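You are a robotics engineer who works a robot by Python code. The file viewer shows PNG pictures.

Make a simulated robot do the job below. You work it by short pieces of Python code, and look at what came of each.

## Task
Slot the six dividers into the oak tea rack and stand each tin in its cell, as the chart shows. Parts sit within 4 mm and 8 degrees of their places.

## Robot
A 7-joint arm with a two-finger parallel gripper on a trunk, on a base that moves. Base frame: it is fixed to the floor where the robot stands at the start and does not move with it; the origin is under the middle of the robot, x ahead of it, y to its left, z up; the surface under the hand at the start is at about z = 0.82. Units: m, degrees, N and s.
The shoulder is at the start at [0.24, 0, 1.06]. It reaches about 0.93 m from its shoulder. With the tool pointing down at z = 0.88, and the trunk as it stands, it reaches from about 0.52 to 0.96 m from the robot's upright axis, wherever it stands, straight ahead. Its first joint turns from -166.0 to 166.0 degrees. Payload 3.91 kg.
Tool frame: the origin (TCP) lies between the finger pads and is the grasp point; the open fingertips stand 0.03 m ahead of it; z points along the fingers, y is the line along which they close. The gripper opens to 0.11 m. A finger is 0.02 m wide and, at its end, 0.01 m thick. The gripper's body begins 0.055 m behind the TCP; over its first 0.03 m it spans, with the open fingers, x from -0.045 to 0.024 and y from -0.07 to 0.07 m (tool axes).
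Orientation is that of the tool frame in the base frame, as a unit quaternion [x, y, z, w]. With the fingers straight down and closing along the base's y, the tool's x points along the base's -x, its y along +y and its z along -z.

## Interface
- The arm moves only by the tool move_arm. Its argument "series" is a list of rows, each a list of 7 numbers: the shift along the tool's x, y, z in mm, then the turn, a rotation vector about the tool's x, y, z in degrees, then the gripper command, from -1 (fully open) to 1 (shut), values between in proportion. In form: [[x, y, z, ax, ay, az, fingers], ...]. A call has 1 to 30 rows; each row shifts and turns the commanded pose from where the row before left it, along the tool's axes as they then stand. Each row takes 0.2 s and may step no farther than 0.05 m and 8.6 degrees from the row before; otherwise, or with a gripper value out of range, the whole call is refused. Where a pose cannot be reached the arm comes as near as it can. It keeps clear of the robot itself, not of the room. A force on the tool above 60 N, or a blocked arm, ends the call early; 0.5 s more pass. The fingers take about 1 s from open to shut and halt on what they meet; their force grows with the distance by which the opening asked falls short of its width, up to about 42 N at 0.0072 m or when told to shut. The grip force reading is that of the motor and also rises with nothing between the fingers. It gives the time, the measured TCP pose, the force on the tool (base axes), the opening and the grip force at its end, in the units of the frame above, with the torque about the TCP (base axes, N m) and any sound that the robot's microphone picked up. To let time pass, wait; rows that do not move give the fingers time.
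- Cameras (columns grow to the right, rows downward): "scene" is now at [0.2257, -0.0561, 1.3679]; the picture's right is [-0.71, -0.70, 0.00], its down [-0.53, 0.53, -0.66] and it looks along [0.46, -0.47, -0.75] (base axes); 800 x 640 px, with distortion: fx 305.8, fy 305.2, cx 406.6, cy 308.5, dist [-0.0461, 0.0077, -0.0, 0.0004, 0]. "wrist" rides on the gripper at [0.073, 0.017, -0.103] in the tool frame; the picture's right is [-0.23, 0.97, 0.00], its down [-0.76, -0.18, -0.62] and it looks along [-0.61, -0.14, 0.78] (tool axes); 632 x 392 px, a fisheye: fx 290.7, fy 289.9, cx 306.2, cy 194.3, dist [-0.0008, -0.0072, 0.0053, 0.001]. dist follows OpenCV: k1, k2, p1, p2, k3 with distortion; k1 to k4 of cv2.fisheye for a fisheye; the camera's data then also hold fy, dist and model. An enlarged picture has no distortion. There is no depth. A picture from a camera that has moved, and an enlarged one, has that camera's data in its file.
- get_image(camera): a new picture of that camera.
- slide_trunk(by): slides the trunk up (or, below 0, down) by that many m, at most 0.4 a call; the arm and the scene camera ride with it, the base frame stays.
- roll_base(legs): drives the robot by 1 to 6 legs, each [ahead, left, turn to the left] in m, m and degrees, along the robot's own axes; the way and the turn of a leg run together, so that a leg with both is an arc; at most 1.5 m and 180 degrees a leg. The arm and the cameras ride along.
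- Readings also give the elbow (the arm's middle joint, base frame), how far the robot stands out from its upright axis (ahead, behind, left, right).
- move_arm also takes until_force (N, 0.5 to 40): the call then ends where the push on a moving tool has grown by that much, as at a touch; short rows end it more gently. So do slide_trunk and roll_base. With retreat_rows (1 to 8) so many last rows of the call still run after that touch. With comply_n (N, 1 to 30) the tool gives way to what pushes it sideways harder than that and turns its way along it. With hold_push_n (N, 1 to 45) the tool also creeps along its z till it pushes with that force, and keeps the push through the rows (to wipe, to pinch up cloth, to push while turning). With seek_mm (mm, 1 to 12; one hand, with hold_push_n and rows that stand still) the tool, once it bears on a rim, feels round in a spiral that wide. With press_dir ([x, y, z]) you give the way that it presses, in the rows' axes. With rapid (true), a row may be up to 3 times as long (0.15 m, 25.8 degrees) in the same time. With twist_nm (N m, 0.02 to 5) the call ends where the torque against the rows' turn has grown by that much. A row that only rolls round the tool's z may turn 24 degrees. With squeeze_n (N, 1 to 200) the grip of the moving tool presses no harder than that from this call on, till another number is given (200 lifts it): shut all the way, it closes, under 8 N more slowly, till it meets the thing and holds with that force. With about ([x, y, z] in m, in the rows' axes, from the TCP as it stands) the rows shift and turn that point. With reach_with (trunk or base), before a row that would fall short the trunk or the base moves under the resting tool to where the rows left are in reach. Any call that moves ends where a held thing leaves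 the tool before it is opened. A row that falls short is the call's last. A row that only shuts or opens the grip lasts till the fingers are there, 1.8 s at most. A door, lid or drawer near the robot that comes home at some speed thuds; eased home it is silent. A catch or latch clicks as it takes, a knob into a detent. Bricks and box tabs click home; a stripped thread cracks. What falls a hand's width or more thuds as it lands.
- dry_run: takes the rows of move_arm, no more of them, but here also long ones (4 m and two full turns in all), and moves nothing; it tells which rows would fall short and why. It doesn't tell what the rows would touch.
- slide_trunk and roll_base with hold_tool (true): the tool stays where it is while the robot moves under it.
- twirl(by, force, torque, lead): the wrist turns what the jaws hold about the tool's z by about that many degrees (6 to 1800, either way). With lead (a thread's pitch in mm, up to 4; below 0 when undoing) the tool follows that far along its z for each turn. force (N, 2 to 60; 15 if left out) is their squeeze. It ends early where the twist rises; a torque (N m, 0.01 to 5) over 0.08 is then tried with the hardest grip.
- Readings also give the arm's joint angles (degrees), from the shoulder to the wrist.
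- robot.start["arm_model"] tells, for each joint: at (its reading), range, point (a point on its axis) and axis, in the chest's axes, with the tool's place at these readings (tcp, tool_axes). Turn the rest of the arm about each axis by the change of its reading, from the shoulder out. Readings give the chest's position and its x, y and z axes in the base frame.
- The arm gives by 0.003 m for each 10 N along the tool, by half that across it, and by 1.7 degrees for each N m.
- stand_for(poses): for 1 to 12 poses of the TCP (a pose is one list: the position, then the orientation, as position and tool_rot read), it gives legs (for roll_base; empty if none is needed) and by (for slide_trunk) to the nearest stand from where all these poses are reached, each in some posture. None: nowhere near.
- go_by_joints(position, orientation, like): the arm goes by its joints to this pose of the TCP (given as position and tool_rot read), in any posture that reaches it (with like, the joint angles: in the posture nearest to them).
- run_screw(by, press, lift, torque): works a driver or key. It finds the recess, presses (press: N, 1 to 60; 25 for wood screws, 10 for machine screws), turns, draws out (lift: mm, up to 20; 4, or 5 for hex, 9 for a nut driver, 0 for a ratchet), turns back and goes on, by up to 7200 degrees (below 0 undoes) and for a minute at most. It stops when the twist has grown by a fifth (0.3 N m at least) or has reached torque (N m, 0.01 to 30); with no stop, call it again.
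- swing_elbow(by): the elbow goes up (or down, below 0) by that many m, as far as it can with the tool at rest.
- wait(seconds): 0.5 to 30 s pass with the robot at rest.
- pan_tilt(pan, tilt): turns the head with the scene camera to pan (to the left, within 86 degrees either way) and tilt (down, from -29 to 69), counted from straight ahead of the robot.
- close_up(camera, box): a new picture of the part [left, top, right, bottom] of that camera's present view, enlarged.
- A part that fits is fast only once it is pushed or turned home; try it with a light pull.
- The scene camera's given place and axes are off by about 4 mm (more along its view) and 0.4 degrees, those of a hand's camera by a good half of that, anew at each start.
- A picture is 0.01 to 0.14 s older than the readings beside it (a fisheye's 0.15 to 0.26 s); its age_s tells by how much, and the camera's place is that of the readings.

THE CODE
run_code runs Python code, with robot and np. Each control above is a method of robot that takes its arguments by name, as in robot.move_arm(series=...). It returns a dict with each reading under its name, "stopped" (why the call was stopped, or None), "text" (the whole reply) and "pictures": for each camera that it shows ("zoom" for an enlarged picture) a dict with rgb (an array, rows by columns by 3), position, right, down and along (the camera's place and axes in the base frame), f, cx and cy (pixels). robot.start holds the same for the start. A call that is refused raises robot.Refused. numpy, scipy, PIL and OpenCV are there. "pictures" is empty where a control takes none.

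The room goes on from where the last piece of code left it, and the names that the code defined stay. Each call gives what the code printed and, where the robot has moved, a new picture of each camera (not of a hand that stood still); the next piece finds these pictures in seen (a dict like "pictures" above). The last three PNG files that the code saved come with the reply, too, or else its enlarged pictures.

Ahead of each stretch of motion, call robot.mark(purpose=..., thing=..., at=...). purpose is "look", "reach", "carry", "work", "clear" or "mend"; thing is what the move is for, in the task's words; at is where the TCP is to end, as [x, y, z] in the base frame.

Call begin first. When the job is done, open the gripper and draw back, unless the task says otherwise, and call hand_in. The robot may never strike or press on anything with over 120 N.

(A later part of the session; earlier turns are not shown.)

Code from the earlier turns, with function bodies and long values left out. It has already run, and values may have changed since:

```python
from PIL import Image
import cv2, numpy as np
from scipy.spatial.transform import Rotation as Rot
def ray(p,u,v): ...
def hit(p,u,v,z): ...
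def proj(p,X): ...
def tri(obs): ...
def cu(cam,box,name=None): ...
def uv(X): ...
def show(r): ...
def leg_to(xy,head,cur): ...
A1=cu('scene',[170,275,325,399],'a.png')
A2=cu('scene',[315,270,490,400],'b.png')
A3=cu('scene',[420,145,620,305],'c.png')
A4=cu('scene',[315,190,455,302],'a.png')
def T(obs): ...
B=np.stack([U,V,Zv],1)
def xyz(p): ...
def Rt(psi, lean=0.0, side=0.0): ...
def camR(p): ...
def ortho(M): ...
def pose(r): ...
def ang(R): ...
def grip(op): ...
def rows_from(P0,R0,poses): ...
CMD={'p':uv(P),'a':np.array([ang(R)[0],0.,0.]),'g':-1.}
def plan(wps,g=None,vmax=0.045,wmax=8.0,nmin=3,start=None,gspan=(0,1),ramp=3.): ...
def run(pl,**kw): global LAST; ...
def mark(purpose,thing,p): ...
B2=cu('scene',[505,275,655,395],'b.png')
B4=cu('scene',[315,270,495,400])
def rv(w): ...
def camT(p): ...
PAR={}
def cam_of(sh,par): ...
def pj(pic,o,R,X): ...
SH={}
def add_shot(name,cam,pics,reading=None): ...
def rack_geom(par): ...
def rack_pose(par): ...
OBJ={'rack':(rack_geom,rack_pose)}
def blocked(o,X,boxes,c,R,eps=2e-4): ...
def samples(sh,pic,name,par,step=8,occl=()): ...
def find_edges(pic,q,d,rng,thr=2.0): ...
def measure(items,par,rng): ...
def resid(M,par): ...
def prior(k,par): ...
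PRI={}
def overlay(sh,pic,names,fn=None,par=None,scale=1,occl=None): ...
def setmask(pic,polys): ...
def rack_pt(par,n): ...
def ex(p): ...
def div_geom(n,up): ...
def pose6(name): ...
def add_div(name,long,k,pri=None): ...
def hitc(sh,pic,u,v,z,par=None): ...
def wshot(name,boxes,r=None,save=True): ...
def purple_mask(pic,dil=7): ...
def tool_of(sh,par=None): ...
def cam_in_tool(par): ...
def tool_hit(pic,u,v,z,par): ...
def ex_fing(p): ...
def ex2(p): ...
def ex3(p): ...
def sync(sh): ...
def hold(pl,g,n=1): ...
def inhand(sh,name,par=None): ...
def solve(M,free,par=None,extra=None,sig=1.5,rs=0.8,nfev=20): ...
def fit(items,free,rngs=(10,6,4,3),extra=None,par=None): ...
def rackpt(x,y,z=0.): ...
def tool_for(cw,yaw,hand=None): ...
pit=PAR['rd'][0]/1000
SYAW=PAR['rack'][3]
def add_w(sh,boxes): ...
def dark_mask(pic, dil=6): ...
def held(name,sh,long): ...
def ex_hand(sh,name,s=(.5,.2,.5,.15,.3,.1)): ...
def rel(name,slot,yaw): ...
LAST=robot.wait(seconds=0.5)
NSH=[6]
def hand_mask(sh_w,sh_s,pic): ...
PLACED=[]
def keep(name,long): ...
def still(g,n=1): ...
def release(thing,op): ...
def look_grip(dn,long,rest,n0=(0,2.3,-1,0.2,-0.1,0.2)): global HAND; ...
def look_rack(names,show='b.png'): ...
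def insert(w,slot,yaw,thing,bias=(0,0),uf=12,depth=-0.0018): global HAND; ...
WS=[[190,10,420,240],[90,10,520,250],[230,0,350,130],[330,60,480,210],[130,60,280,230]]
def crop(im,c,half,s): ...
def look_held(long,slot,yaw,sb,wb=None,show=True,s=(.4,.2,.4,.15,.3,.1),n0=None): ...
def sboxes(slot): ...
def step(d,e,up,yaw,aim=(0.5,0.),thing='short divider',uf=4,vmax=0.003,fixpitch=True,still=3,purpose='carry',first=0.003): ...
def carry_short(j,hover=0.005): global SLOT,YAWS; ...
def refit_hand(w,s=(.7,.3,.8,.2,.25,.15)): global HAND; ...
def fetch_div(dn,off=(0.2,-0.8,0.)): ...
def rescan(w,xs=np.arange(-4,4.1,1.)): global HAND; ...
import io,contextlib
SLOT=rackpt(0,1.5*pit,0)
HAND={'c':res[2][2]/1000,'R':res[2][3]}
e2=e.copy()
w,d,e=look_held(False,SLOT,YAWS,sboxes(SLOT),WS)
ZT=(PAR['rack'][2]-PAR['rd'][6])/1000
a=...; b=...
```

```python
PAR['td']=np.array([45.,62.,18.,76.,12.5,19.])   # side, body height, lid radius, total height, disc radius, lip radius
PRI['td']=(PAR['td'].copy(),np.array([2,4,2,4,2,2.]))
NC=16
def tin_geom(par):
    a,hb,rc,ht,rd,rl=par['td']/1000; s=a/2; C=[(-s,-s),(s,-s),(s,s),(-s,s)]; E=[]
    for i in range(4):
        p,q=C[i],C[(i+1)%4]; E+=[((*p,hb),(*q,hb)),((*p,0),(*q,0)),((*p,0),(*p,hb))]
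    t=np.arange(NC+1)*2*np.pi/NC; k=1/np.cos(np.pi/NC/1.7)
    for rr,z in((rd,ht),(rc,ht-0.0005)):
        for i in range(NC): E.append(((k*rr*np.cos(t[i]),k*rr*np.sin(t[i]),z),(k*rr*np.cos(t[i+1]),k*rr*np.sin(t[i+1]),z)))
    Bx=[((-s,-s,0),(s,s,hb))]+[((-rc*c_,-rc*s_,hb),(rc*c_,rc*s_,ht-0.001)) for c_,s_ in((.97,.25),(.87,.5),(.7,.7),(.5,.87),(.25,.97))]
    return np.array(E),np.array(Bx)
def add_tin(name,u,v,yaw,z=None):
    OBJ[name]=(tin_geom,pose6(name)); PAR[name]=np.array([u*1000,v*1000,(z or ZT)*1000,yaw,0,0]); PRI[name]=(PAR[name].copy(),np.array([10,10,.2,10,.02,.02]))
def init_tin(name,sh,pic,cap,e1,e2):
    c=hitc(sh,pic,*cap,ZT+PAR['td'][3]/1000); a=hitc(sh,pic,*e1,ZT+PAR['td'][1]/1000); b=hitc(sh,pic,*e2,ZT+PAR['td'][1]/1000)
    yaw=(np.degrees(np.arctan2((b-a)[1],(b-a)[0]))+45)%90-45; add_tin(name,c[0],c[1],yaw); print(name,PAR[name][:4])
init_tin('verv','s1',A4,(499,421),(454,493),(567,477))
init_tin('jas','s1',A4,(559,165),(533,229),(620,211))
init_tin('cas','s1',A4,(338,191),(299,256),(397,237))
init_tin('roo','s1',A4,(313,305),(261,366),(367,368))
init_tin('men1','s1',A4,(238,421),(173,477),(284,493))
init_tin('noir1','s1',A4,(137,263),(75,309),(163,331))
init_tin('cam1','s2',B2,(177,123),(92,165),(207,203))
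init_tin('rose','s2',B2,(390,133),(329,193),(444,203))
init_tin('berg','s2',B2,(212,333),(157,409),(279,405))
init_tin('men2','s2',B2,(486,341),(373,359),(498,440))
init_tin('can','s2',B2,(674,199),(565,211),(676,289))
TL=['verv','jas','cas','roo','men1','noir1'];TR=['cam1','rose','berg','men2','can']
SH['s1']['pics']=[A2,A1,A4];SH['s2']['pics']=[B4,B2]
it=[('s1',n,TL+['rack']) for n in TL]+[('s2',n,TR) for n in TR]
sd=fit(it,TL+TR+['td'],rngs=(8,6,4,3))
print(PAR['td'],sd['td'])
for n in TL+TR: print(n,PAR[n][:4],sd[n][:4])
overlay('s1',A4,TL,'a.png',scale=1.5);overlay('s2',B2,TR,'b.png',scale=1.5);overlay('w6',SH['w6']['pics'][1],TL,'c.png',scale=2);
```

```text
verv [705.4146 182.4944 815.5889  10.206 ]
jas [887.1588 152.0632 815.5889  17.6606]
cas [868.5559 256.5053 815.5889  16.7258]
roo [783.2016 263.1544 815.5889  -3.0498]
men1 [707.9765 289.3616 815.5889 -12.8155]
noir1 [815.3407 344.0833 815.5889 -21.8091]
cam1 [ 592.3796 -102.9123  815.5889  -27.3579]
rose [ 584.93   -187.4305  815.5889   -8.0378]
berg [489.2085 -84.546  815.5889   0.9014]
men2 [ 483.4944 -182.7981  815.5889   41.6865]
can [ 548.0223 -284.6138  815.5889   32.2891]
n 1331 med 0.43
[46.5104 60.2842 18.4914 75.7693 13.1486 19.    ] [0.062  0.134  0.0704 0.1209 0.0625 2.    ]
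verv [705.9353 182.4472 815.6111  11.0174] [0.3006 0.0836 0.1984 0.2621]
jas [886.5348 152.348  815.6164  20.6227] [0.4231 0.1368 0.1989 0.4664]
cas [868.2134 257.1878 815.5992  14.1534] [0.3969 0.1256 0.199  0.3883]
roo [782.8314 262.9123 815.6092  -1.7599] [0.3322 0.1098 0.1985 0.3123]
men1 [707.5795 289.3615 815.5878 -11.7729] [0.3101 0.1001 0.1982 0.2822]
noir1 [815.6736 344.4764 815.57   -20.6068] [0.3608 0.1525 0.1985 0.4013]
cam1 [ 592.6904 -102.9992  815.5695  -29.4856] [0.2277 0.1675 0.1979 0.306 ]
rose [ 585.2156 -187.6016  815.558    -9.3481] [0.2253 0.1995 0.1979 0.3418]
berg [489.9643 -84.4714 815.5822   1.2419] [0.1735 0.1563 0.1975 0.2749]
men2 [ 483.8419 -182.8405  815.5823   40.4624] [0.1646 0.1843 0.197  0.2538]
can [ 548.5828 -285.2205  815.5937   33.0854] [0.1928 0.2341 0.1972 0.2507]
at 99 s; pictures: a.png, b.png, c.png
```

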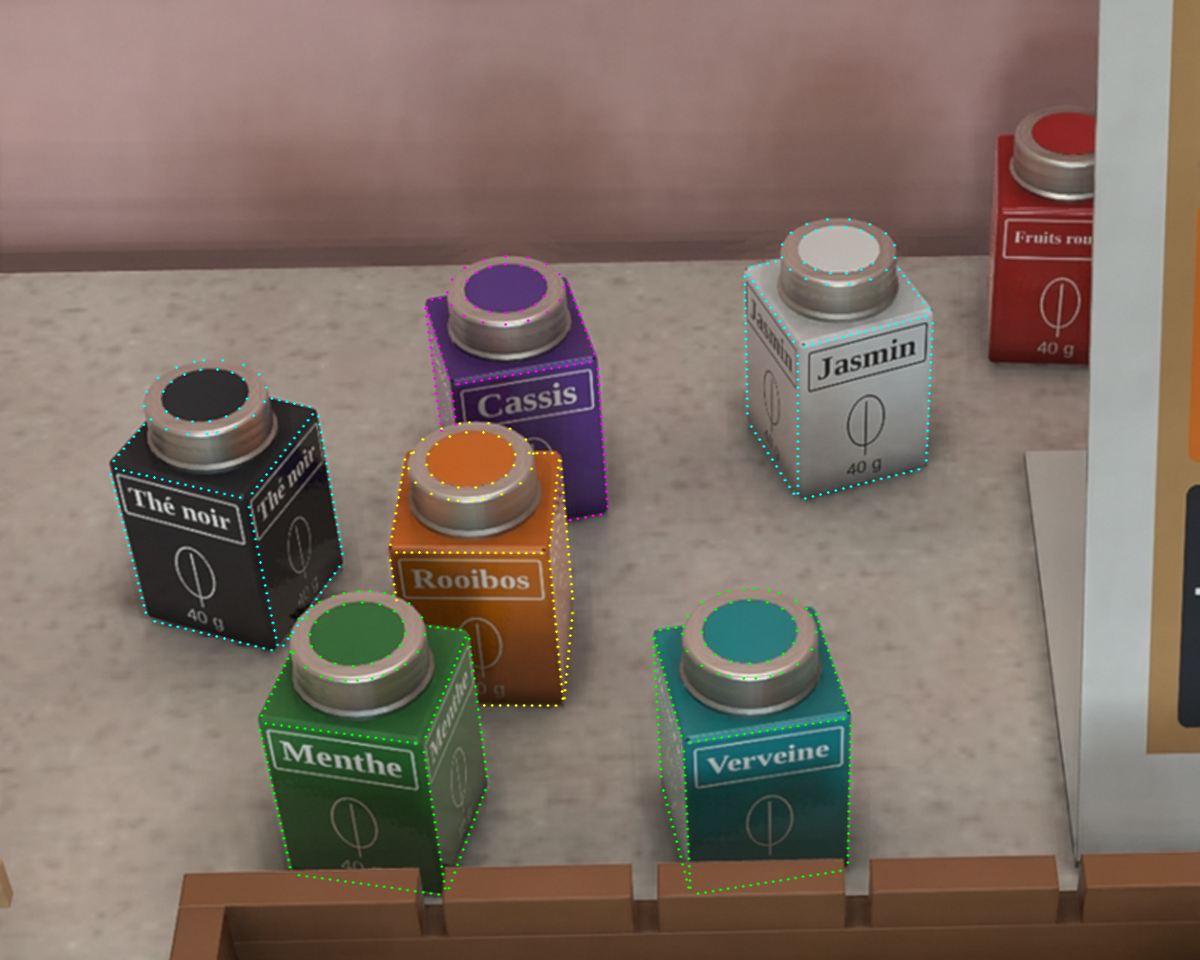

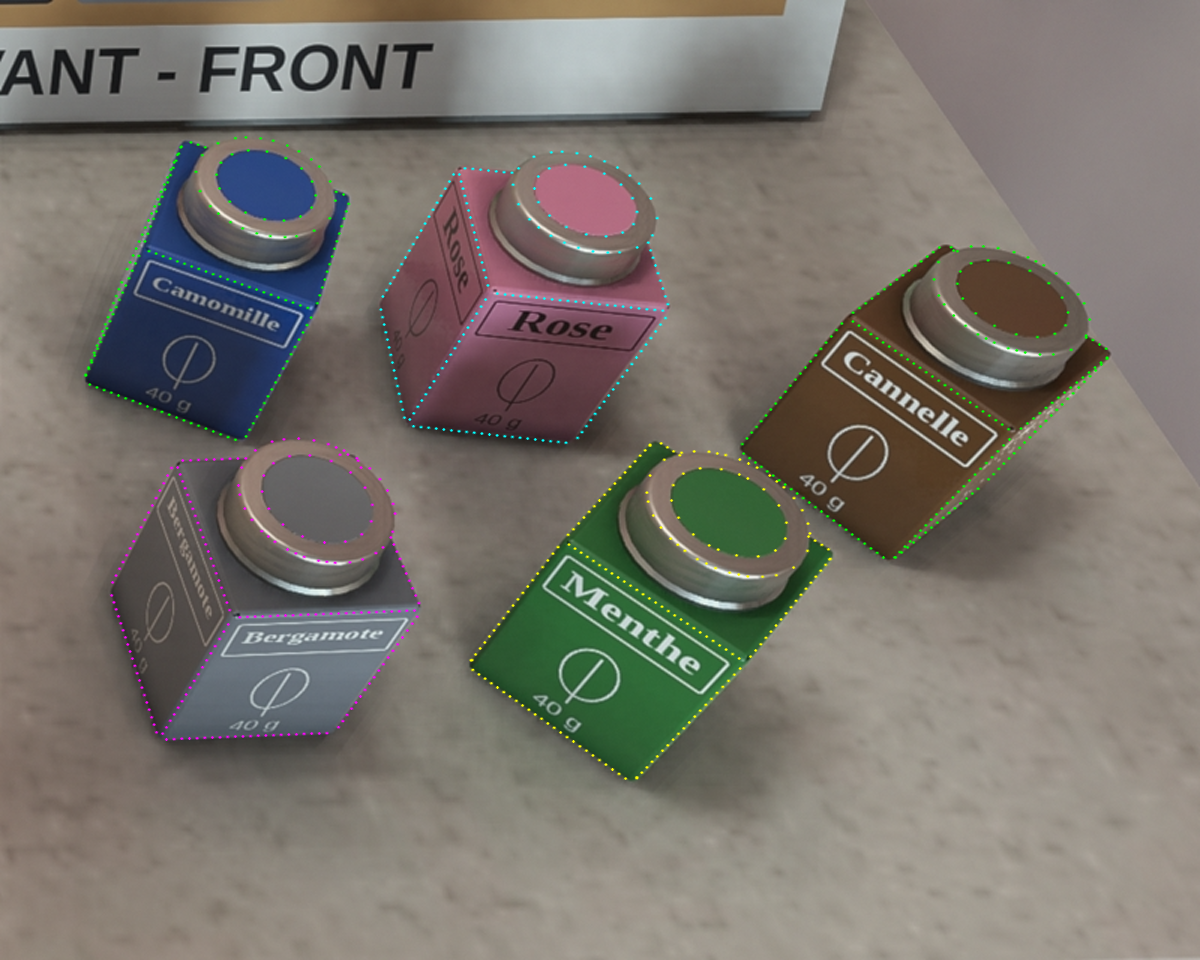

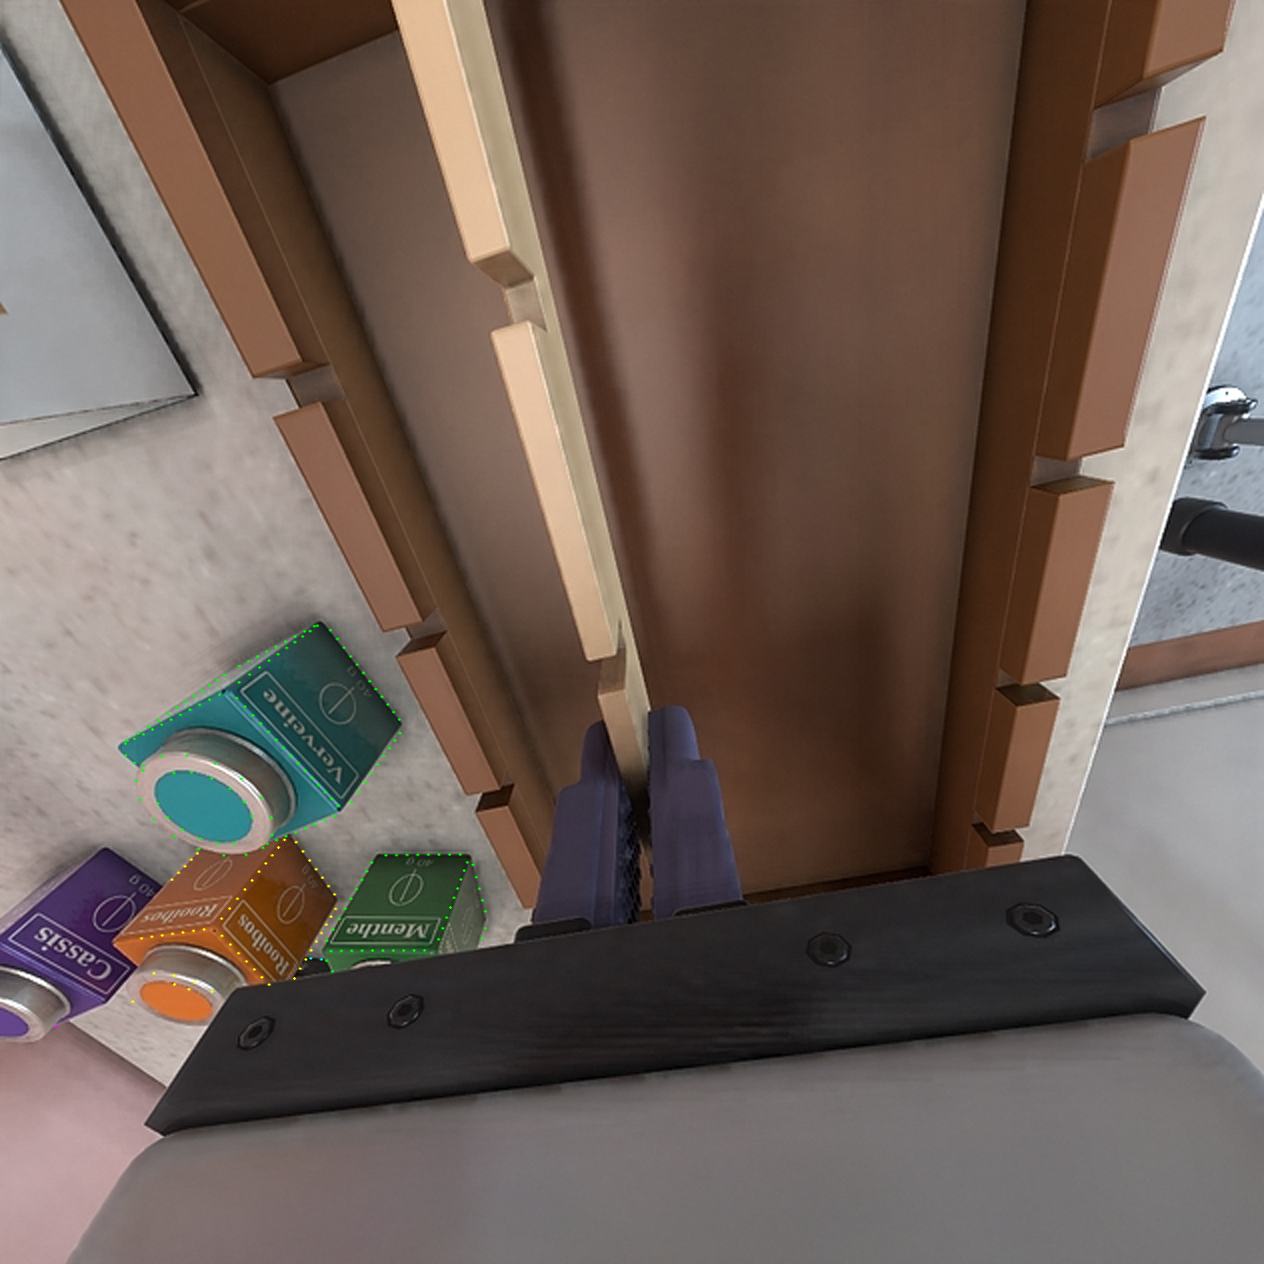

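```python
TOFF=np.array([0.00285,-0.00025,0]); OO=np.array([-0.00015,0.00285,0.]); OA=np.array([0.12,-0.1,0.25])
def RT(a): return B.T@Rt(*a)
def to_cmd(t):
    t=np.array(t,float); a=t[3:]-OA; return np.r_[t[:3]-OO-RT(a)@TOFF,a]
HT=PAR['td'][3]/1000; HB=PAR['td'][1]/1000
ZF=(PAR['rack'][2]-PAR['rd'][5])/1000; ZR=PAR['rack'][2]/1000
def cell(row,col,z=None): 
    c=rackpt((1-row)*pit,(2-col)*pit,0); c[2]=ZF if z is None else z; return c    # row 0 back, col 0 left
NAMES=dict(verv='Verveine tin',jas='Jasmin tin',cas='Cassis tin',roo='Rooibos tin',men1='Menthe tin',men2='Menthe tin',noir1='Thé noir tin',noir2='Thé noir tin',cam1='Camomille tin',cam2='Camomille tin',rose='Rose tin',berg='Bergamote tin',can='Cannelle tin',red='Fruits rouges tin',cit='Citron tin')
def fetch_tin(n,psi=None,zclear=0.94,ztrav=0.958,via=None,doff=(0,0,0)):
    k=PAR[n]; psi=180+k[3] if psi is None else psi
    t=np.r_[k[:2]/1000,ZT+HT+0.018,psi,0,0]; t[:3]+=RT(t[3:])[:,0]*0.0008+np.array(doff)/1000; tg=to_cmd(t)
    p=CMD['p'];a=CMD['a']; D=tg[:2]-p[:2]; L=np.linalg.norm(D); D/=L; e=min(0.03,L/4); mark('reach',NAMES[n],t)
    wps=[(p[0],p[1],zclear-0.004),(*(p[:2]+D*e),ztrav,*(a+(tg[3:]-a)*0.15))]+(via or [])+[(*(tg[:2]-D*e),ztrav,*(a+(tg[3:]-a)*0.92)),(tg[0],tg[1],0.934,*tg[3:]),tg]
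    pl=plan(wps,vmax=0.036,wmax=7.5,ramp=4)
    out=[];op=False
    for q,g in pl:
        op=op or q[2]>zclear; out.append((q,grip(0.057) if op else g))
    out=hold(hold(out,grip(0.057),1),1.,2)
    return run(out,squeeze_n=25)
release('short divider',0.022)
r=fetch_tin('men1',zclear=0.915,ztrav=0.955)
```

```text
rows 1 stopped None t 99.7 
 at [0.5479 0.2627 0.8752] [180.2717   0.2782   0.5009] err mm [-1.5942 -1.5166  1.6893] 
 F [-0.3162  0.5477  0.8   ] T [ 0.0282  0.0017 -0.04  ] open 0.022 0.0 
 q [-76.5, 95.0, 89.6, 124.6, 85.2, 87.4, 130.4] elbow [0.2863 0.5159 1.0896] chest z 1.0605
  | mean force: [-0.29, -0.45, 1.92]
  | joints allow a turn about the tool's z of: [40.0, -300.0]
rows 13 stopped None t 104.9 
 at [0.708  0.2848 0.9109] [168.0165  -0.3548  -0.0739] err mm [-1.7687 -1.4824  1.5457] 
 F [-0.6226 -0.2498  1.    ] T [-0.0083  0.0208  0.    ] open 0.0 7.6 
 q [-57.8, 96.1, 88.1, 90.3, 84.1, 91.6, 158.1] elbow [0.3868 0.4576 1.1008] chest z 1.0605
  | mean force: [-0.04, -0.04, 0.02]
  | joints allow a turn about the tool's z of: [10.0, -340.0]
at 105 s; pictures: scene, wrist
```

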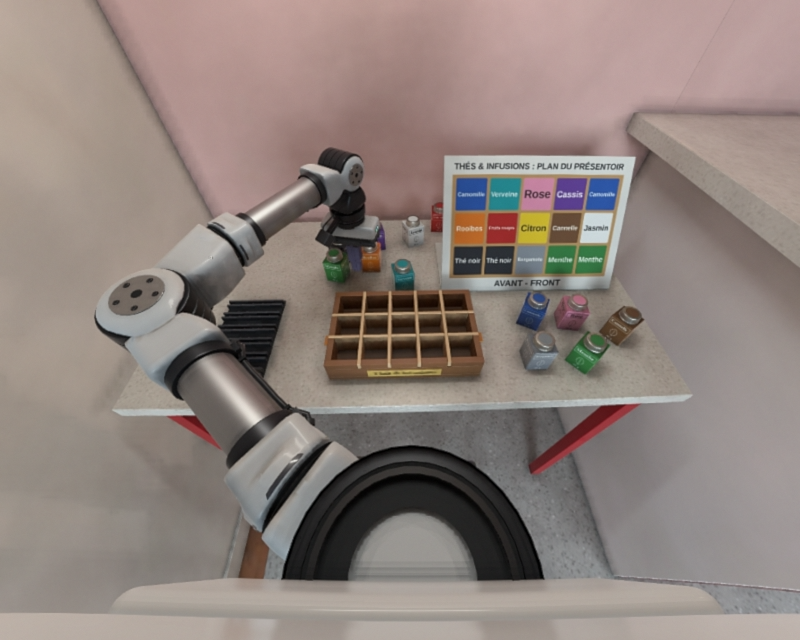

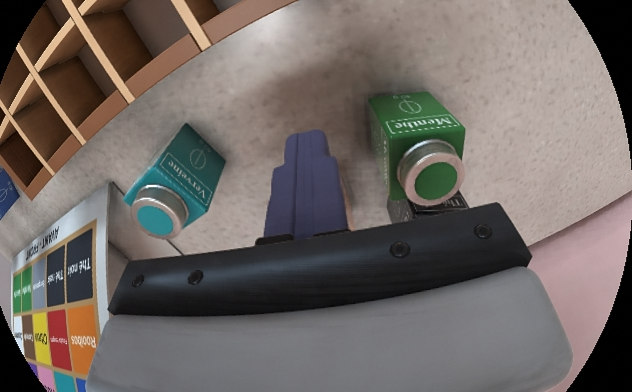

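```python
st=dict(p=np.array([0.5495,0.2642,0.8735]),a=np.array([180.515,0.256,-0.17]),g=grip(0.022))
tg=np.r_[CMD['p'],CMD['a']]; p=st['p'];a=st['a'];D=tg[:2]-p[:2]; L=np.linalg.norm(D); D/=L; e=0.03
wps=[(p[0],p[1],0.911),(*(p[:2]+D*e),0.955,*(a+(tg[3:]-a)*0.15)),(*(tg[:2]-D*e),0.955,*(a+(tg[3:]-a)*0.92)),(tg[0],tg[1],0.934,*tg[3:]),tg]
for q,g in plan(wps,vmax=0.036,wmax=7.5,ramp=4,start=st): print(q)
print(LAST['text'])
E1=cu('scene',[305,195,445,307],'a.png')
E2=cu('wrist',[110,60,500,260],'b.png')
```

```text
[  0.5495   0.2642   0.8832 180.515    0.256   -0.17  ]
[  0.5495   0.2642   0.9054 180.515    0.256   -0.17  ]
[  0.5574   0.2653   0.9352 180.0518   0.2502  -0.173 ]
[  0.584    0.269    0.955  178.2776   0.2279  -0.1844]
[  0.6195   0.2739   0.955  174.5994   0.1816  -0.2081]
[  0.6551   0.2788   0.955  170.9142   0.1353  -0.2319]
[  0.6886   0.2834   0.9532 168.7677   0.1083  -0.2457]
[  0.7096   0.2863   0.9358 168.1134   0.1001  -0.25  ]
[  0.7098   0.2863   0.9168 168.1071   0.1     -0.25  ]
[  0.7098   0.2863   0.9094 168.1071   0.1     -0.25  ]
clock: 104.9
position: [0.6829, -0.3407, 0.9109]
tool_rot: [0.503, 0.864, -0.001, 0.003]
wrist_force: [-0.6, 0.3, 1.0]
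mean force: [-0.04, -0.04, 0.02]
ft_torque: [0.01, 0.02, 0.0]
opening: 0.0
finger_force: 7.6
joint angles: [-57.8, 96.1, 88.1, 90.3, 84.1, 91.6, 158.1]
elbow: [0.599, 0.0142, 1.1008]
joints allow a turn about the tool's z of: [10.0, -340.0]
trunk travel left (down, up): [-0.576, 0.106]
robot x, y, heading: [0.0851, 0.1791, -49.8]
stands out: [0.833, 0.34, 0.352, 0.34]
chest position: [0.1745, 0.0723, 1.0605]
chest axes: [[0.6477, -0.7619, 0.0], [0.7619, 0.6477, 0.0], [0.0, 0.0, 1.0]]
head pan, tilt: [0.1, 50.0]
at 105 s; pictures: a.png, b.png
```

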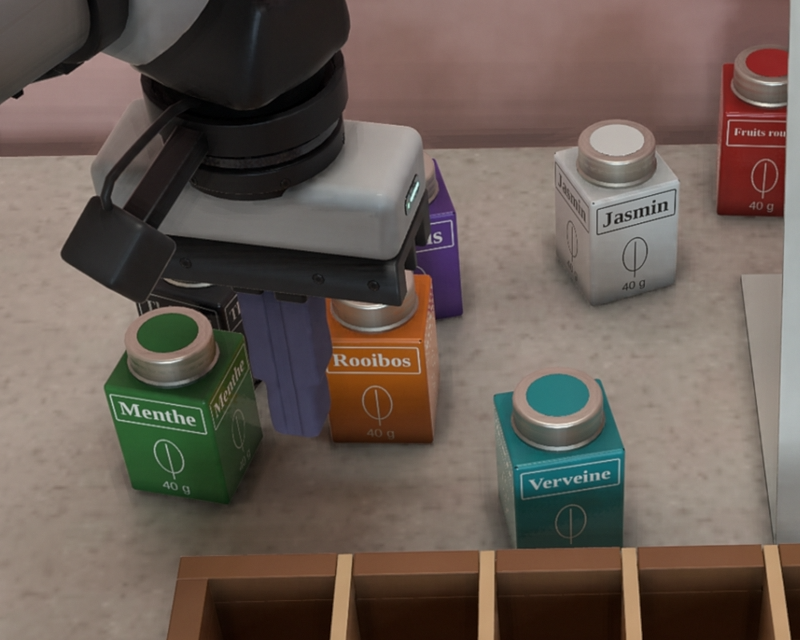

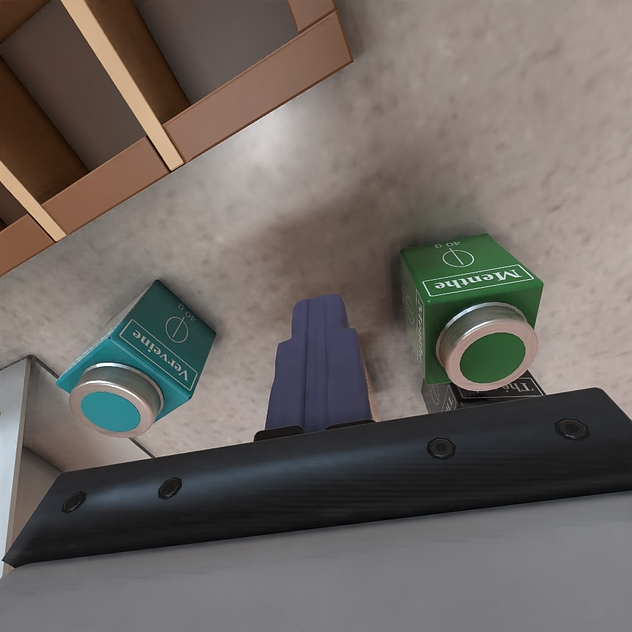

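```python
NSH[0]+=1; sc='s%d'%NSH[0]; add_shot(sc,'scene',[E1,cu('scene',[315,270,495,400])]); oc=['rack']+PLACED
fit([(sc,n,oc) for n in oc],['n_'+sc],rngs=(8,4,3))
old={n:PAR[n].copy() for n in TL}
init_tin('men1',sc,E1,(167,335),(104,385),(207,402))
setmask(E1,[[(60,250),(130,0),(360,0),(435,130),(435,305),(335,305),(335,440),(262,440),(236,292),(140,305)]])
sd=fit([(sc,n,TL+['rack']) for n in('men1','roo','verv','jas')],['men1','roo','verv','jas'],rngs=(6,4,3))
for n in TL: print(n,PAR[n][:4],PAR[n][:4]-old[n][:4])
ks=[k for k in SH if k[0]=='s'][-7:-1]; print(ks)
Image.fromarray(np.vstack([np.hstack([SH[k]['pics'][0]['rgb'][:200,:400] for k in ks[i:i+3]]) for i in(0,3)])).save('a.png')
```

```text
n 1749 med 0.32
men1 [747.7943 347.4723 815.5889 -14.6839]
n 469 med 0.39
verv [705.9132 182.396  815.6127  10.9959] [-0.022  -0.0512  0.0015 -0.0216]
jas [886.7533 152.2372 815.6193  20.5077] [ 0.2185 -0.1107  0.0029 -0.115 ]
cas [868.2134 257.1878 815.5992  14.1534] [0. 0. 0. 0.]
roo [783.428  262.8389 815.5738  -1.8468] [ 0.5966 -0.0735 -0.0354 -0.0869]
men1 [749.8722 347.4794 815.5729 -12.5974] [42.2927 58.1179 -0.0149 -0.8245]
noir1 [815.6736 344.4764 815.57   -20.6068] [0. 0. 0. 0.]
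['s31', 's33', 's34', 's35', 's36', 's37']
at 105 s; pictures: a.png
```

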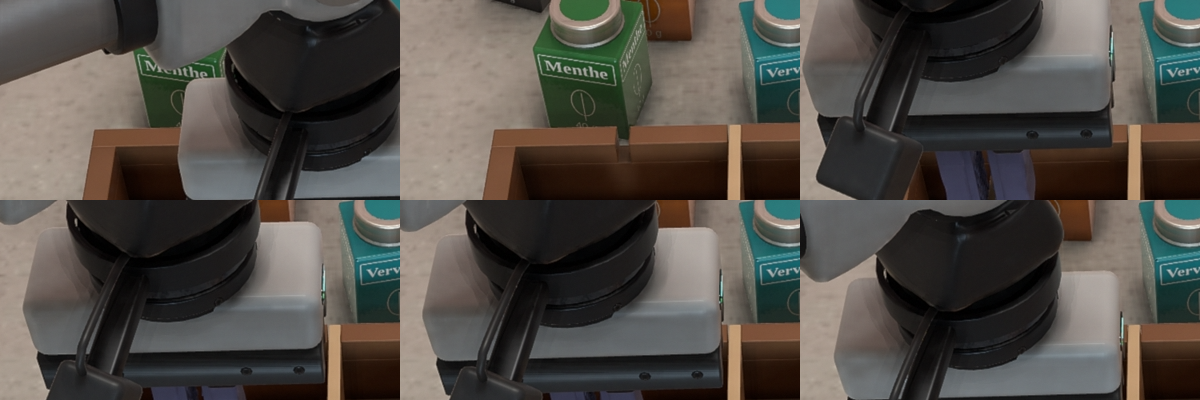

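```python
def grasp_pose(n,psi):
    k=PAR[n]; t=np.r_[k[:2]/1000,ZT+HT+0.018,psi,0,0]; t[:3]+=RT(t[3:])[:,0]*0.0008; return t
t=grasp_pose('men1',172); tg=to_cmd(t); p=CMD['p']
mark('mend','Menthe tin',t)
pl=plan([(p[0]+0.002,p[1]+0.003,0.934),(tg[0]-0.008,tg[1]-0.012,0.945,*tg[3:]),(tg[0],tg[1],0.933,*tg[3:])],g=grip(0.057),vmax=0.025,ramp=3)
r=run(hold(pl,grip(0.057),2))
TB=[[200,0,420,230],[90,10,520,250]]
def look_tin(n,others=(),show=True,rng=(16,10,6,3),boxes=None):
    NSH[0]+=1; w='w%d'%NSH[0]; add_w(w,boxes or TB); o,R=tool_of(w)
    # start from the commanded pose plus the known offset
    PAR['n_'+w][:3]=(CMD['p']+OO+RT(CMD['a'])@TOFF-o)*1000; PAR['n_'+w][3:]=(0.05,0,0.2)
    n0=PAR['n_'+w].copy(); oc=[n]+list(others)
    par=dict(PAR); pr=PRI[n]; PRI[n]=(PAR[n].copy(),np.array([8,8,3,5,.3,.3]))
    sd=fit([(w,n,oc)],[n],rngs=rng,par=par); PRI[n]=pr
    c,Rh=inhand(w,n,par); e=Rot.from_matrix(RT([180,0,0])@Rh).as_euler('ZXY',degrees=True)
    print(n,'seen',par[n],'was',PAR[n][:4],'\n  in tool',c*1000,'angles',e)
    if show: overlay(w,SH[w]['pics'][0],[n],'a.png',par=par,scale=1.2)
    return w,par,c,Rh
w,par,c,Rh=look_tin('men1')
```

```text
rows 8 stopped None t 106.6 
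 at [0.7506 0.3434 0.9352] [171.4563  -0.1468  -0.21  ] err mm [-1.4654 -1.1495  2.2   ] 
 F [ 0.2752 -1.0461  1.2   ] T [ 0.0083 -0.0208 -0.02  ] open 0.0571 0.1 
 q [-54.8, 97.6, 87.7, 74.7, 83.4, 94.0, 167.0] elbow [0.4038 0.4433 1.1115] chest z 1.0605
  | mean force: [0.25, -0.29, 0.04]
  | joints allow a turn about the tool's z of: [0.0, -350.0]
n 229 med 0.5
men1 seen [749.0117 347.1506 814.4143 -13.5117   0.0287   0.136 ] was [749.8722 347.4794 815.5729 -12.5974] 
  in tool [  0.4603  -1.0739 118.5622] angles [-5.4115 -0.1268  0.3183]
at 107 s; pictures: scene, wrist, a.png
```

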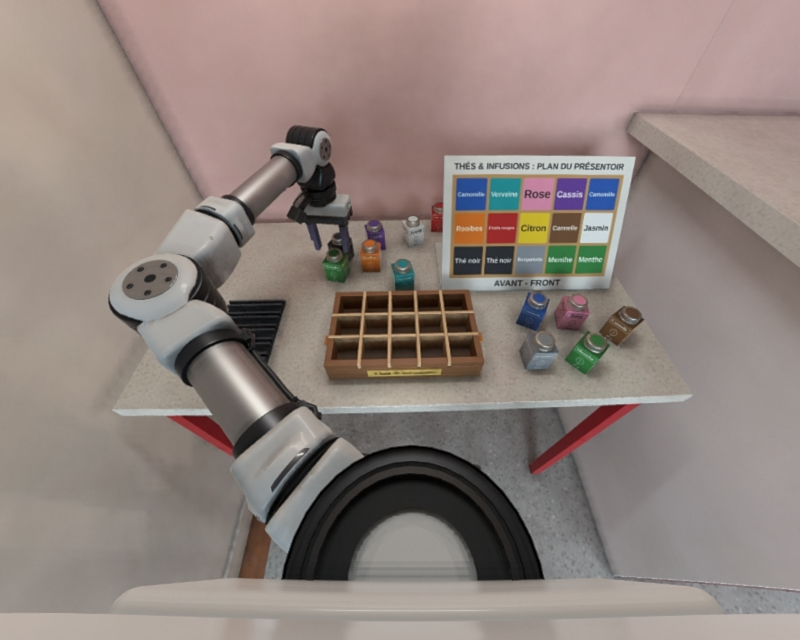

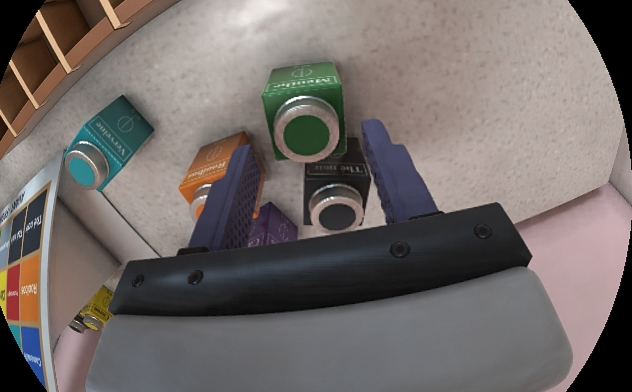

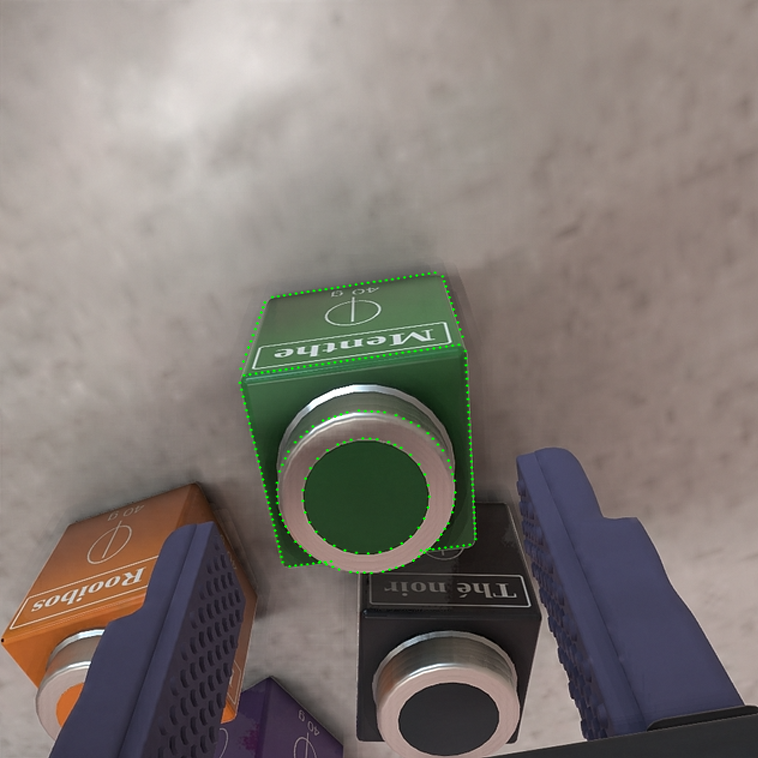

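```python
H1=cu('wrist',[55,270,125,350],'a.png'); H2=cu('wrist',[20,150,170,380],'b.png'); SH[w]['pics']+=[H1,H2]; WH1=w
print(H1['f'],H1['cx'],H1['cy'],H2['f'])
```

```text
989.9 1365.1 -262.2 265.3
at 107 s; pictures: a.png, b.png
```

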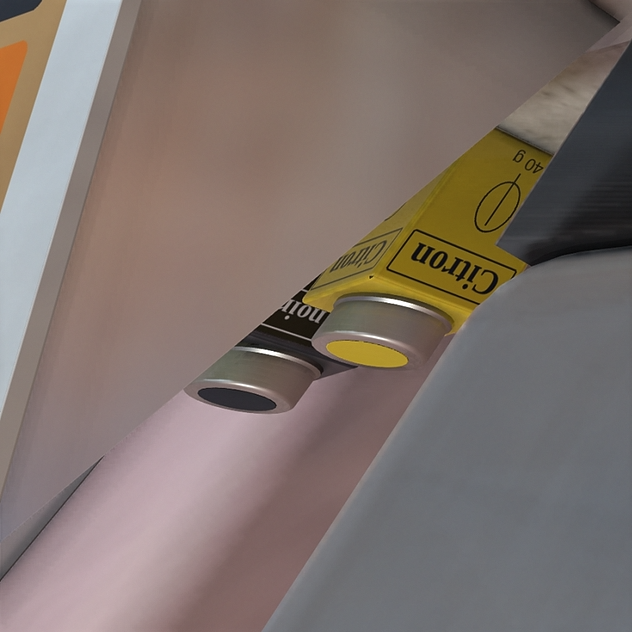

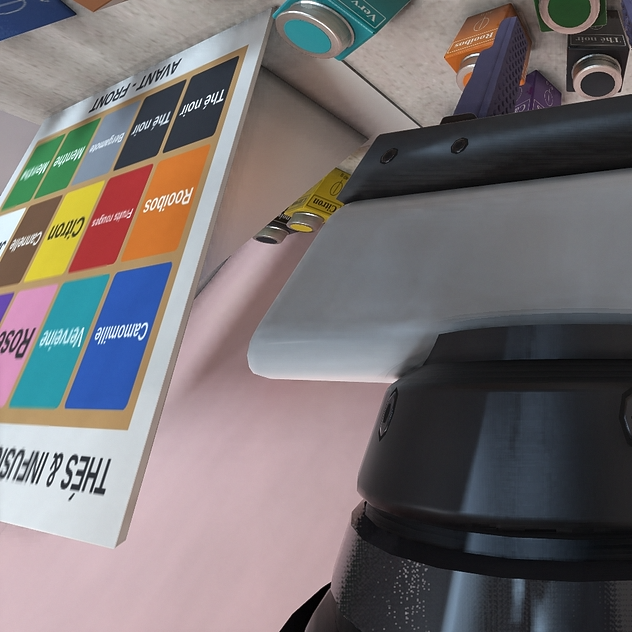

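```python
for n,q in dict(cit=(367,353),noir2=(237,398)).items(): print(n,hitc(w,H1,*q,ZT+HT))
print('red',hitc('s1',A4,711,88,ZT+HT))
print('chart TL',tri([(dict(A3),96,53),(H2,113,546)])[0]@B, tri([(dict(A3),96,53),(H2,113,546)])[1])
def close_on(n,c,psi=None):
    """from the tin's measured place in the tool frame go down onto the lid and shut"""
    R=RT(CMD['a']); d=R@(c-np.array([-0.0008,0,HT+0.018])); p=CMD['p']; a=CMD['a']
    mark('reach',NAMES[n],p+d)
    pl=plan([np.r_[p+[d[0],d[1],d[2]*0.35],a],np.r_[p+d,a]],vmax=0.012,ramp=2)
    return run(hold(hold(pl,CMD['g'],1),1.,2),squeeze_n=25)
r=close_on('men1',c)
w,par,c,Rh=look_tin('men1')
```

```text
cit [ 0.9237 -0.1165  0.8914]
noir2 [ 0.9367 -0.2074  0.8914]
red [0.9529 0.0736 0.8914]
chart TL [0.8361 0.0828 1.0823] [0.0007925340283588408, 0.0007925340283591337]
rows 7 stopped None t 108.8 
 at [0.7489 0.3418 0.9097] [171.4564  -0.2014  -0.1093] err mm [-1.7806 -2.0404  1.4951] 
 F [-0.2654 -0.2993 -0.4   ] T [0.034  0.0233 0.    ] open 0.0463 23.6 
 q [-55.1, 95.7, 89.1, 75.9, 84.8, 92.0, 166.4] elbow [0.4036 0.4468 1.0953] chest z 1.0605
  | mean force: [0.02, 0.04, 0.08]
  | joints allow a turn about the tool's z of: [0.0, -340.0]
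n 233 med 0.4
men1 seen [748.4266 346.9913 815.9079  -8.6054   0.0929   0.2203] was [749.8722 347.4794 815.5729 -12.5974] 
  in tool [-0.1755 -0.2422 92.2786] angles [-0.4587 -0.0204  0.5403]
at 109 s; pictures: scene, wrist, a.png
```

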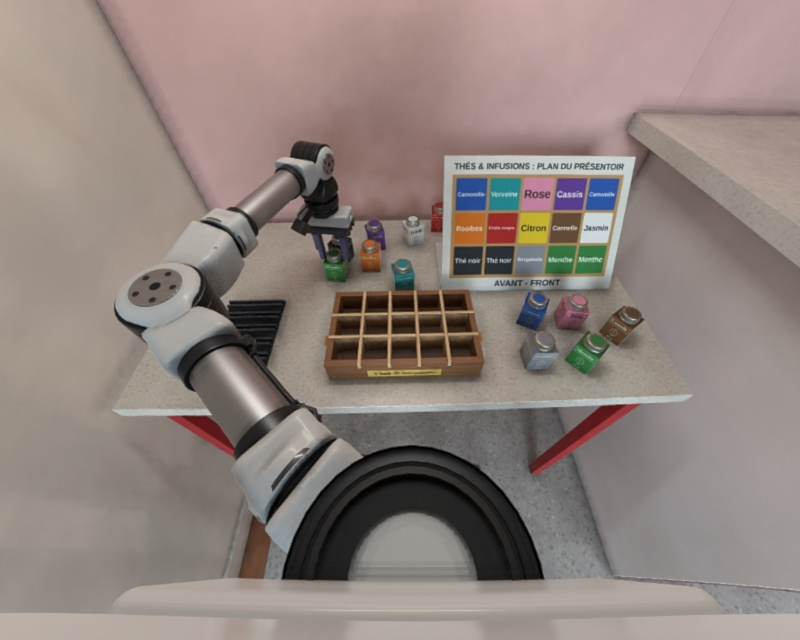

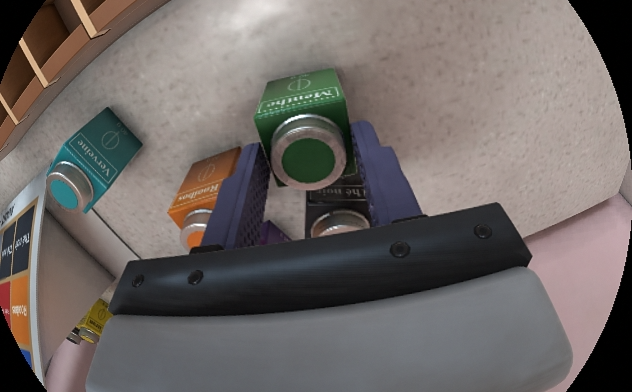

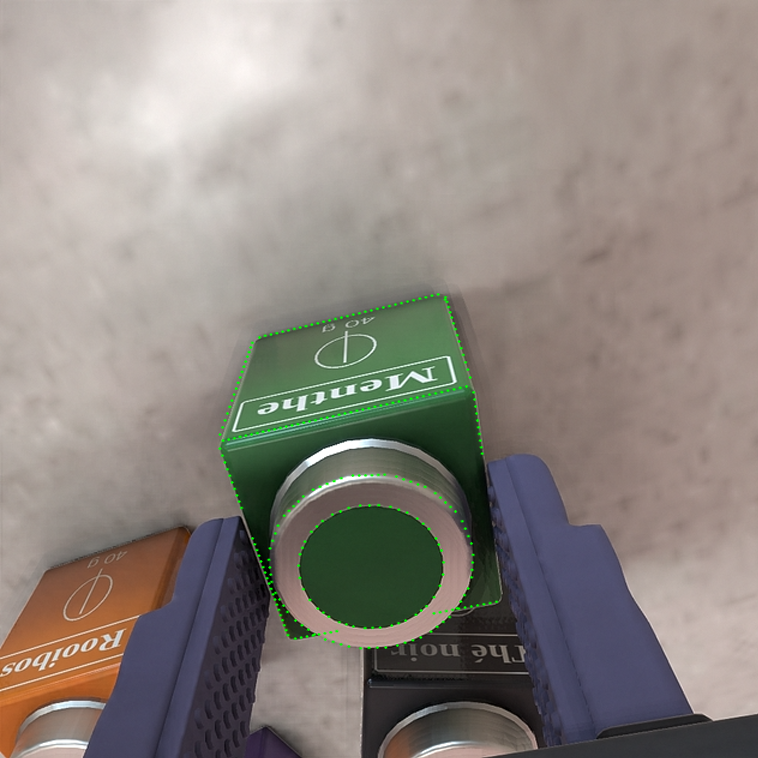

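```python
p=CMD['p'];a=CMD['a']; mark('mend','Menthe tin',p+[0,0,0.0035])
q1=np.r_[p,a];q2=np.r_[p+[0,0,0.0035],a]
r=run([(q1,grip(0.052)),(q2,grip(0.052)),(q2,grip(0.052)),(q2,1.),(q2,1.)],squeeze_n=25)
PAR['men1'][:4]=par['men1'][:4]
w,par,c,Rh=look_tin('men1')
```

```text
rows 5 stopped None t 111.3 
 at [0.748  0.3418 0.9123] [171.4564  -0.2014  -0.1093] err mm [-2.7024 -2.0249  0.5951] 
 F [-0.5152  0.3233 -0.3   ] T [ 0.0075 -0.0066  0.    ] open 0.0374 23.7 
 q [-55.1, 95.9, 88.9, 75.8, 84.6, 92.3, 166.4] elbow [0.4022 0.4457 1.1004] chest z 1.0605
  | mean force: [-0.11, 0.21, 0.09]
  | joints allow a turn about the tool's z of: [0.0, -340.0]
n 205 med 0.53
men1 seen [748.5228 347.2195 815.8456  -8.1594   0.2178   0.2538] was [748.4266 346.9913 815.9079  -8.6054] 
  in tool [-0.2872  0.0468 95.8414] angles [0.0987 0.1402 0.5331]
at 111 s; pictures: scene, wrist, a.png
```

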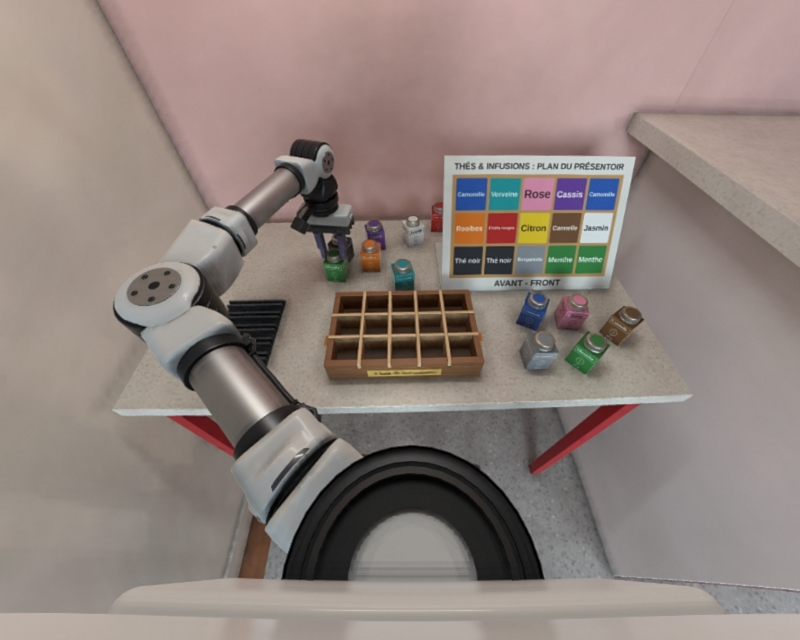

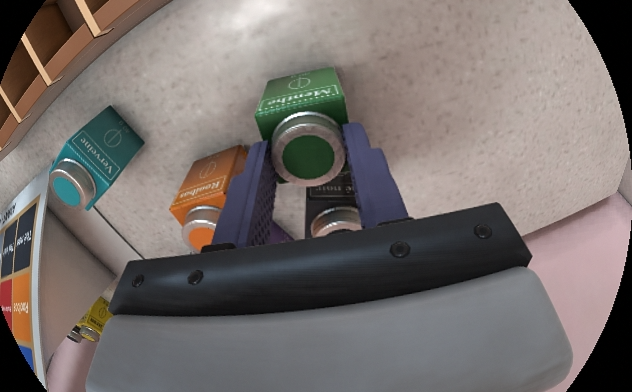

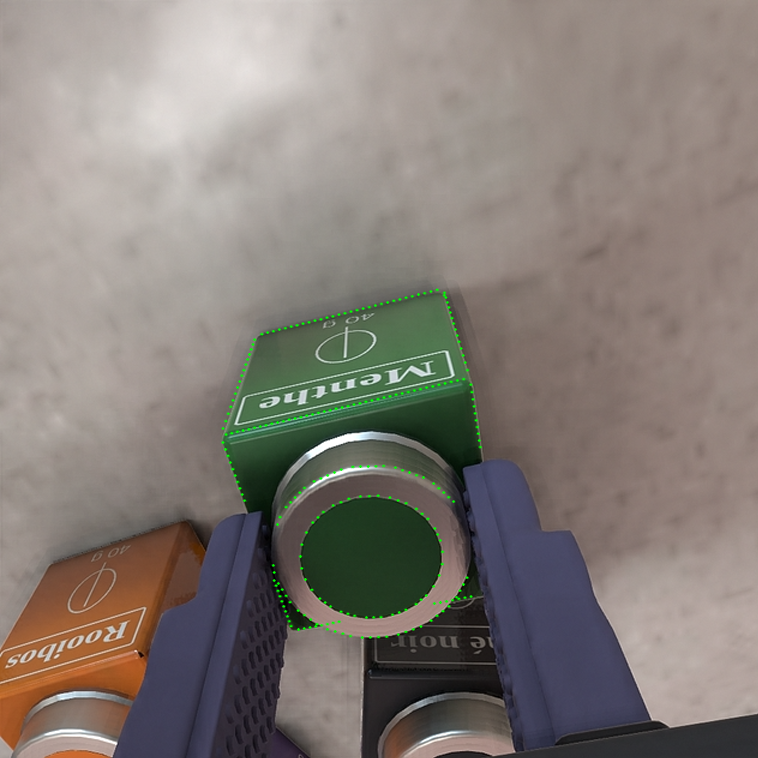

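```python
GZ=0.0955
INRACK=[]; ONTABLE=TL+TR
def tin_yaw_in_hand(Rh): return Rot.from_matrix(RT([180,0,0])@Rh).as_euler('ZXY',degrees=True)[0]
def carry_tin(n,row,col,c,Rh,psi=None,ztrav=1.008,hover=0.006,via=None,lift_first=0.03,kw={}):
    global HAND,SLOT,CELL
    HAND={'c':c.copy(),'R':Rh.copy()}; SLOT=cell(row,col,ZR); CELL=(row,col)
    y0=tin_yaw_in_hand(Rh); want=180 if psi is None else psi
    ps=180+SYAW-y0; ps+=90*round((want-ps)/90)
    a=np.array([ps,0,0]); t=np.r_[SLOT+[0,0,hover]-RT(a)@c,a]; tg=to_cmd(t)
    p=CMD['p'];a0=CMD['a']; D=tg[:2]-p[:2]; L=np.linalg.norm(D); D/=L; e=min(0.03,L/4); da=tg[3:]-a0
    mark('carry',NAMES[n],t-[0,0,ZR-ZF+hover,0,0,0])
    wps=[(p[0],p[1],p[2]+lift_first),(*(p[:2]+D*0.004),ztrav-0.028,*(a0+da*0.05)),(*(p[:2]+D*e),ztrav,*(a0+da*0.15))]+(via or [])+[(*(tg[:2]-D*e),ztrav+0.004,*(a0+da*0.95)),(tg[0],tg[1],tg[2]+0.022,*tg[3:]),tg]
    pl=plan(wps,vmax=0.032,wmax=7.5,ramp=4)
    return run(hold(pl,1.,3),**kw)
CB=[[200,0,420,230],[90,10,520,250],[130,0,300,170],[330,0,500,170]]
def held_tin(sh):
    o,R=tool_of(sh); c=o+R@HAND['c']; e=Rot.from_matrix(R@HAND['R']).as_euler('ZXY',degrees=True)
    OBJ['h']=(tin_geom,pose6('h')); PAR['h']=np.r_[c*1000,e]; PRI.pop('h',None)
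def quiet(f,*a,**k):
    with contextlib.redirect_stdout(io.StringIO()): return f(*a,**k)
def look_cell(show=True,fit_tins=()):
    global HAND,OO
    NSH[0]+=1; w='w%d'%NSH[0]; add_w(w,CB); o,R=tool_of(w)
    n0=np.r_[(CMD['p']+OO+RT(CMD['a'])@TOFF-o)*1000,0.05,0,0.2]; n1=np.r_[(OO0+RT(CMD['a'])@TOFF)*1000+[1,0.,-1.3],0.05,0,0.2]
    st=['rack']+PLACED+INRACK; oc=st+['h']; best=None
    for nn in(n0,n1):
        PAR['n_'+w]=nn.copy(); held_tin(w)
        quiet(fit,[(w,n,oc) for n in ['rack']+PLACED],['n_'+w],rngs=(14,8,5,3)); held_tin(w)
        x=np.concatenate(resid(measure([(w,n,oc) for n in ['rack']+PLACED],PAR,3),PAR)); s=((np.abs(x)<0.8).sum(),len(x))
        if best is None or s[0]>best[0][0]: best=(s,PAR['n_'+w].copy())
    PAR['n_'+w]=best[1]; held_tin(w)
    quiet(fit,[(w,'h',oc)],['h'],rngs=(8,5,3),extra=ex_hand(w,'h',(1,.7,1,.7,1.5,1.5))); slip=ex_hand(w,'h',np.ones(6))(PAR)
    c,Rh=inhand(w,'h'); HAND={'c':c.copy(),'R':Rh.copy()}
    o,R=tool_of(w); oo=o-CMD['p']-RT(CMD['a'])@TOFF
    d=rv([0,0,SYAW]).T@(PAR['h'][:3]/1000-SLOT)*1000; yaw=(PAR['h'][3]-SYAW+45)%90-45
    print('inliers',best[0],'slip',slip,'\n offset from cell',d,'yaw %.2f'%yaw,'tilt',PAR['h'][4:],'\n true-cmd',oo*1000,ang(B@R)-CMD['a'])
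    if show: overlay(w,SH[w]['pics'][0],oc,'a.png',scale=1.2)
    return w,d,yaw,oo
OO0=np.array([0.0,0.00385,0.])
r=carry_tin('men1',2,3,c,Rh)
w,d,yaw,oo=look_cell()
```

```text
rows 20 stopped None t 115.4 
 at [0.4917 0.1223 0.9722] [180.0169   0.       0.    ] err mm [-2.7651 -1.3525  0.5476] 
 F [-0.9966  0.0819  0.1   ] T [0.   0.   0.01] open 0.0374 23.7 
 q [-62.4, 107.2, 76.1, 132.7, 68.0, 88.0, 106.7] elbow [0.358  0.4579 1.1783] chest z 1.0627
  | mean force: [-0.03, 0.07, -1.13]
  | joints allow a turn about the tool's z of: [70.0, -280.0]
inliers (np.int64(1677), 2433) slip [-0.4441 -0.0157  0.2343 -0.0456 -0.1055  0.3699] 
 offset from cell [-0.3585 -0.7769  6.6112] yaw -0.41 tilt [0.2028 0.2458] 
 true-cmd [-1.2528  2.0571  0.8427] [ 0.0771 -0.282   0.2341]
at 115 s; pictures: scene, wrist, a.png
```

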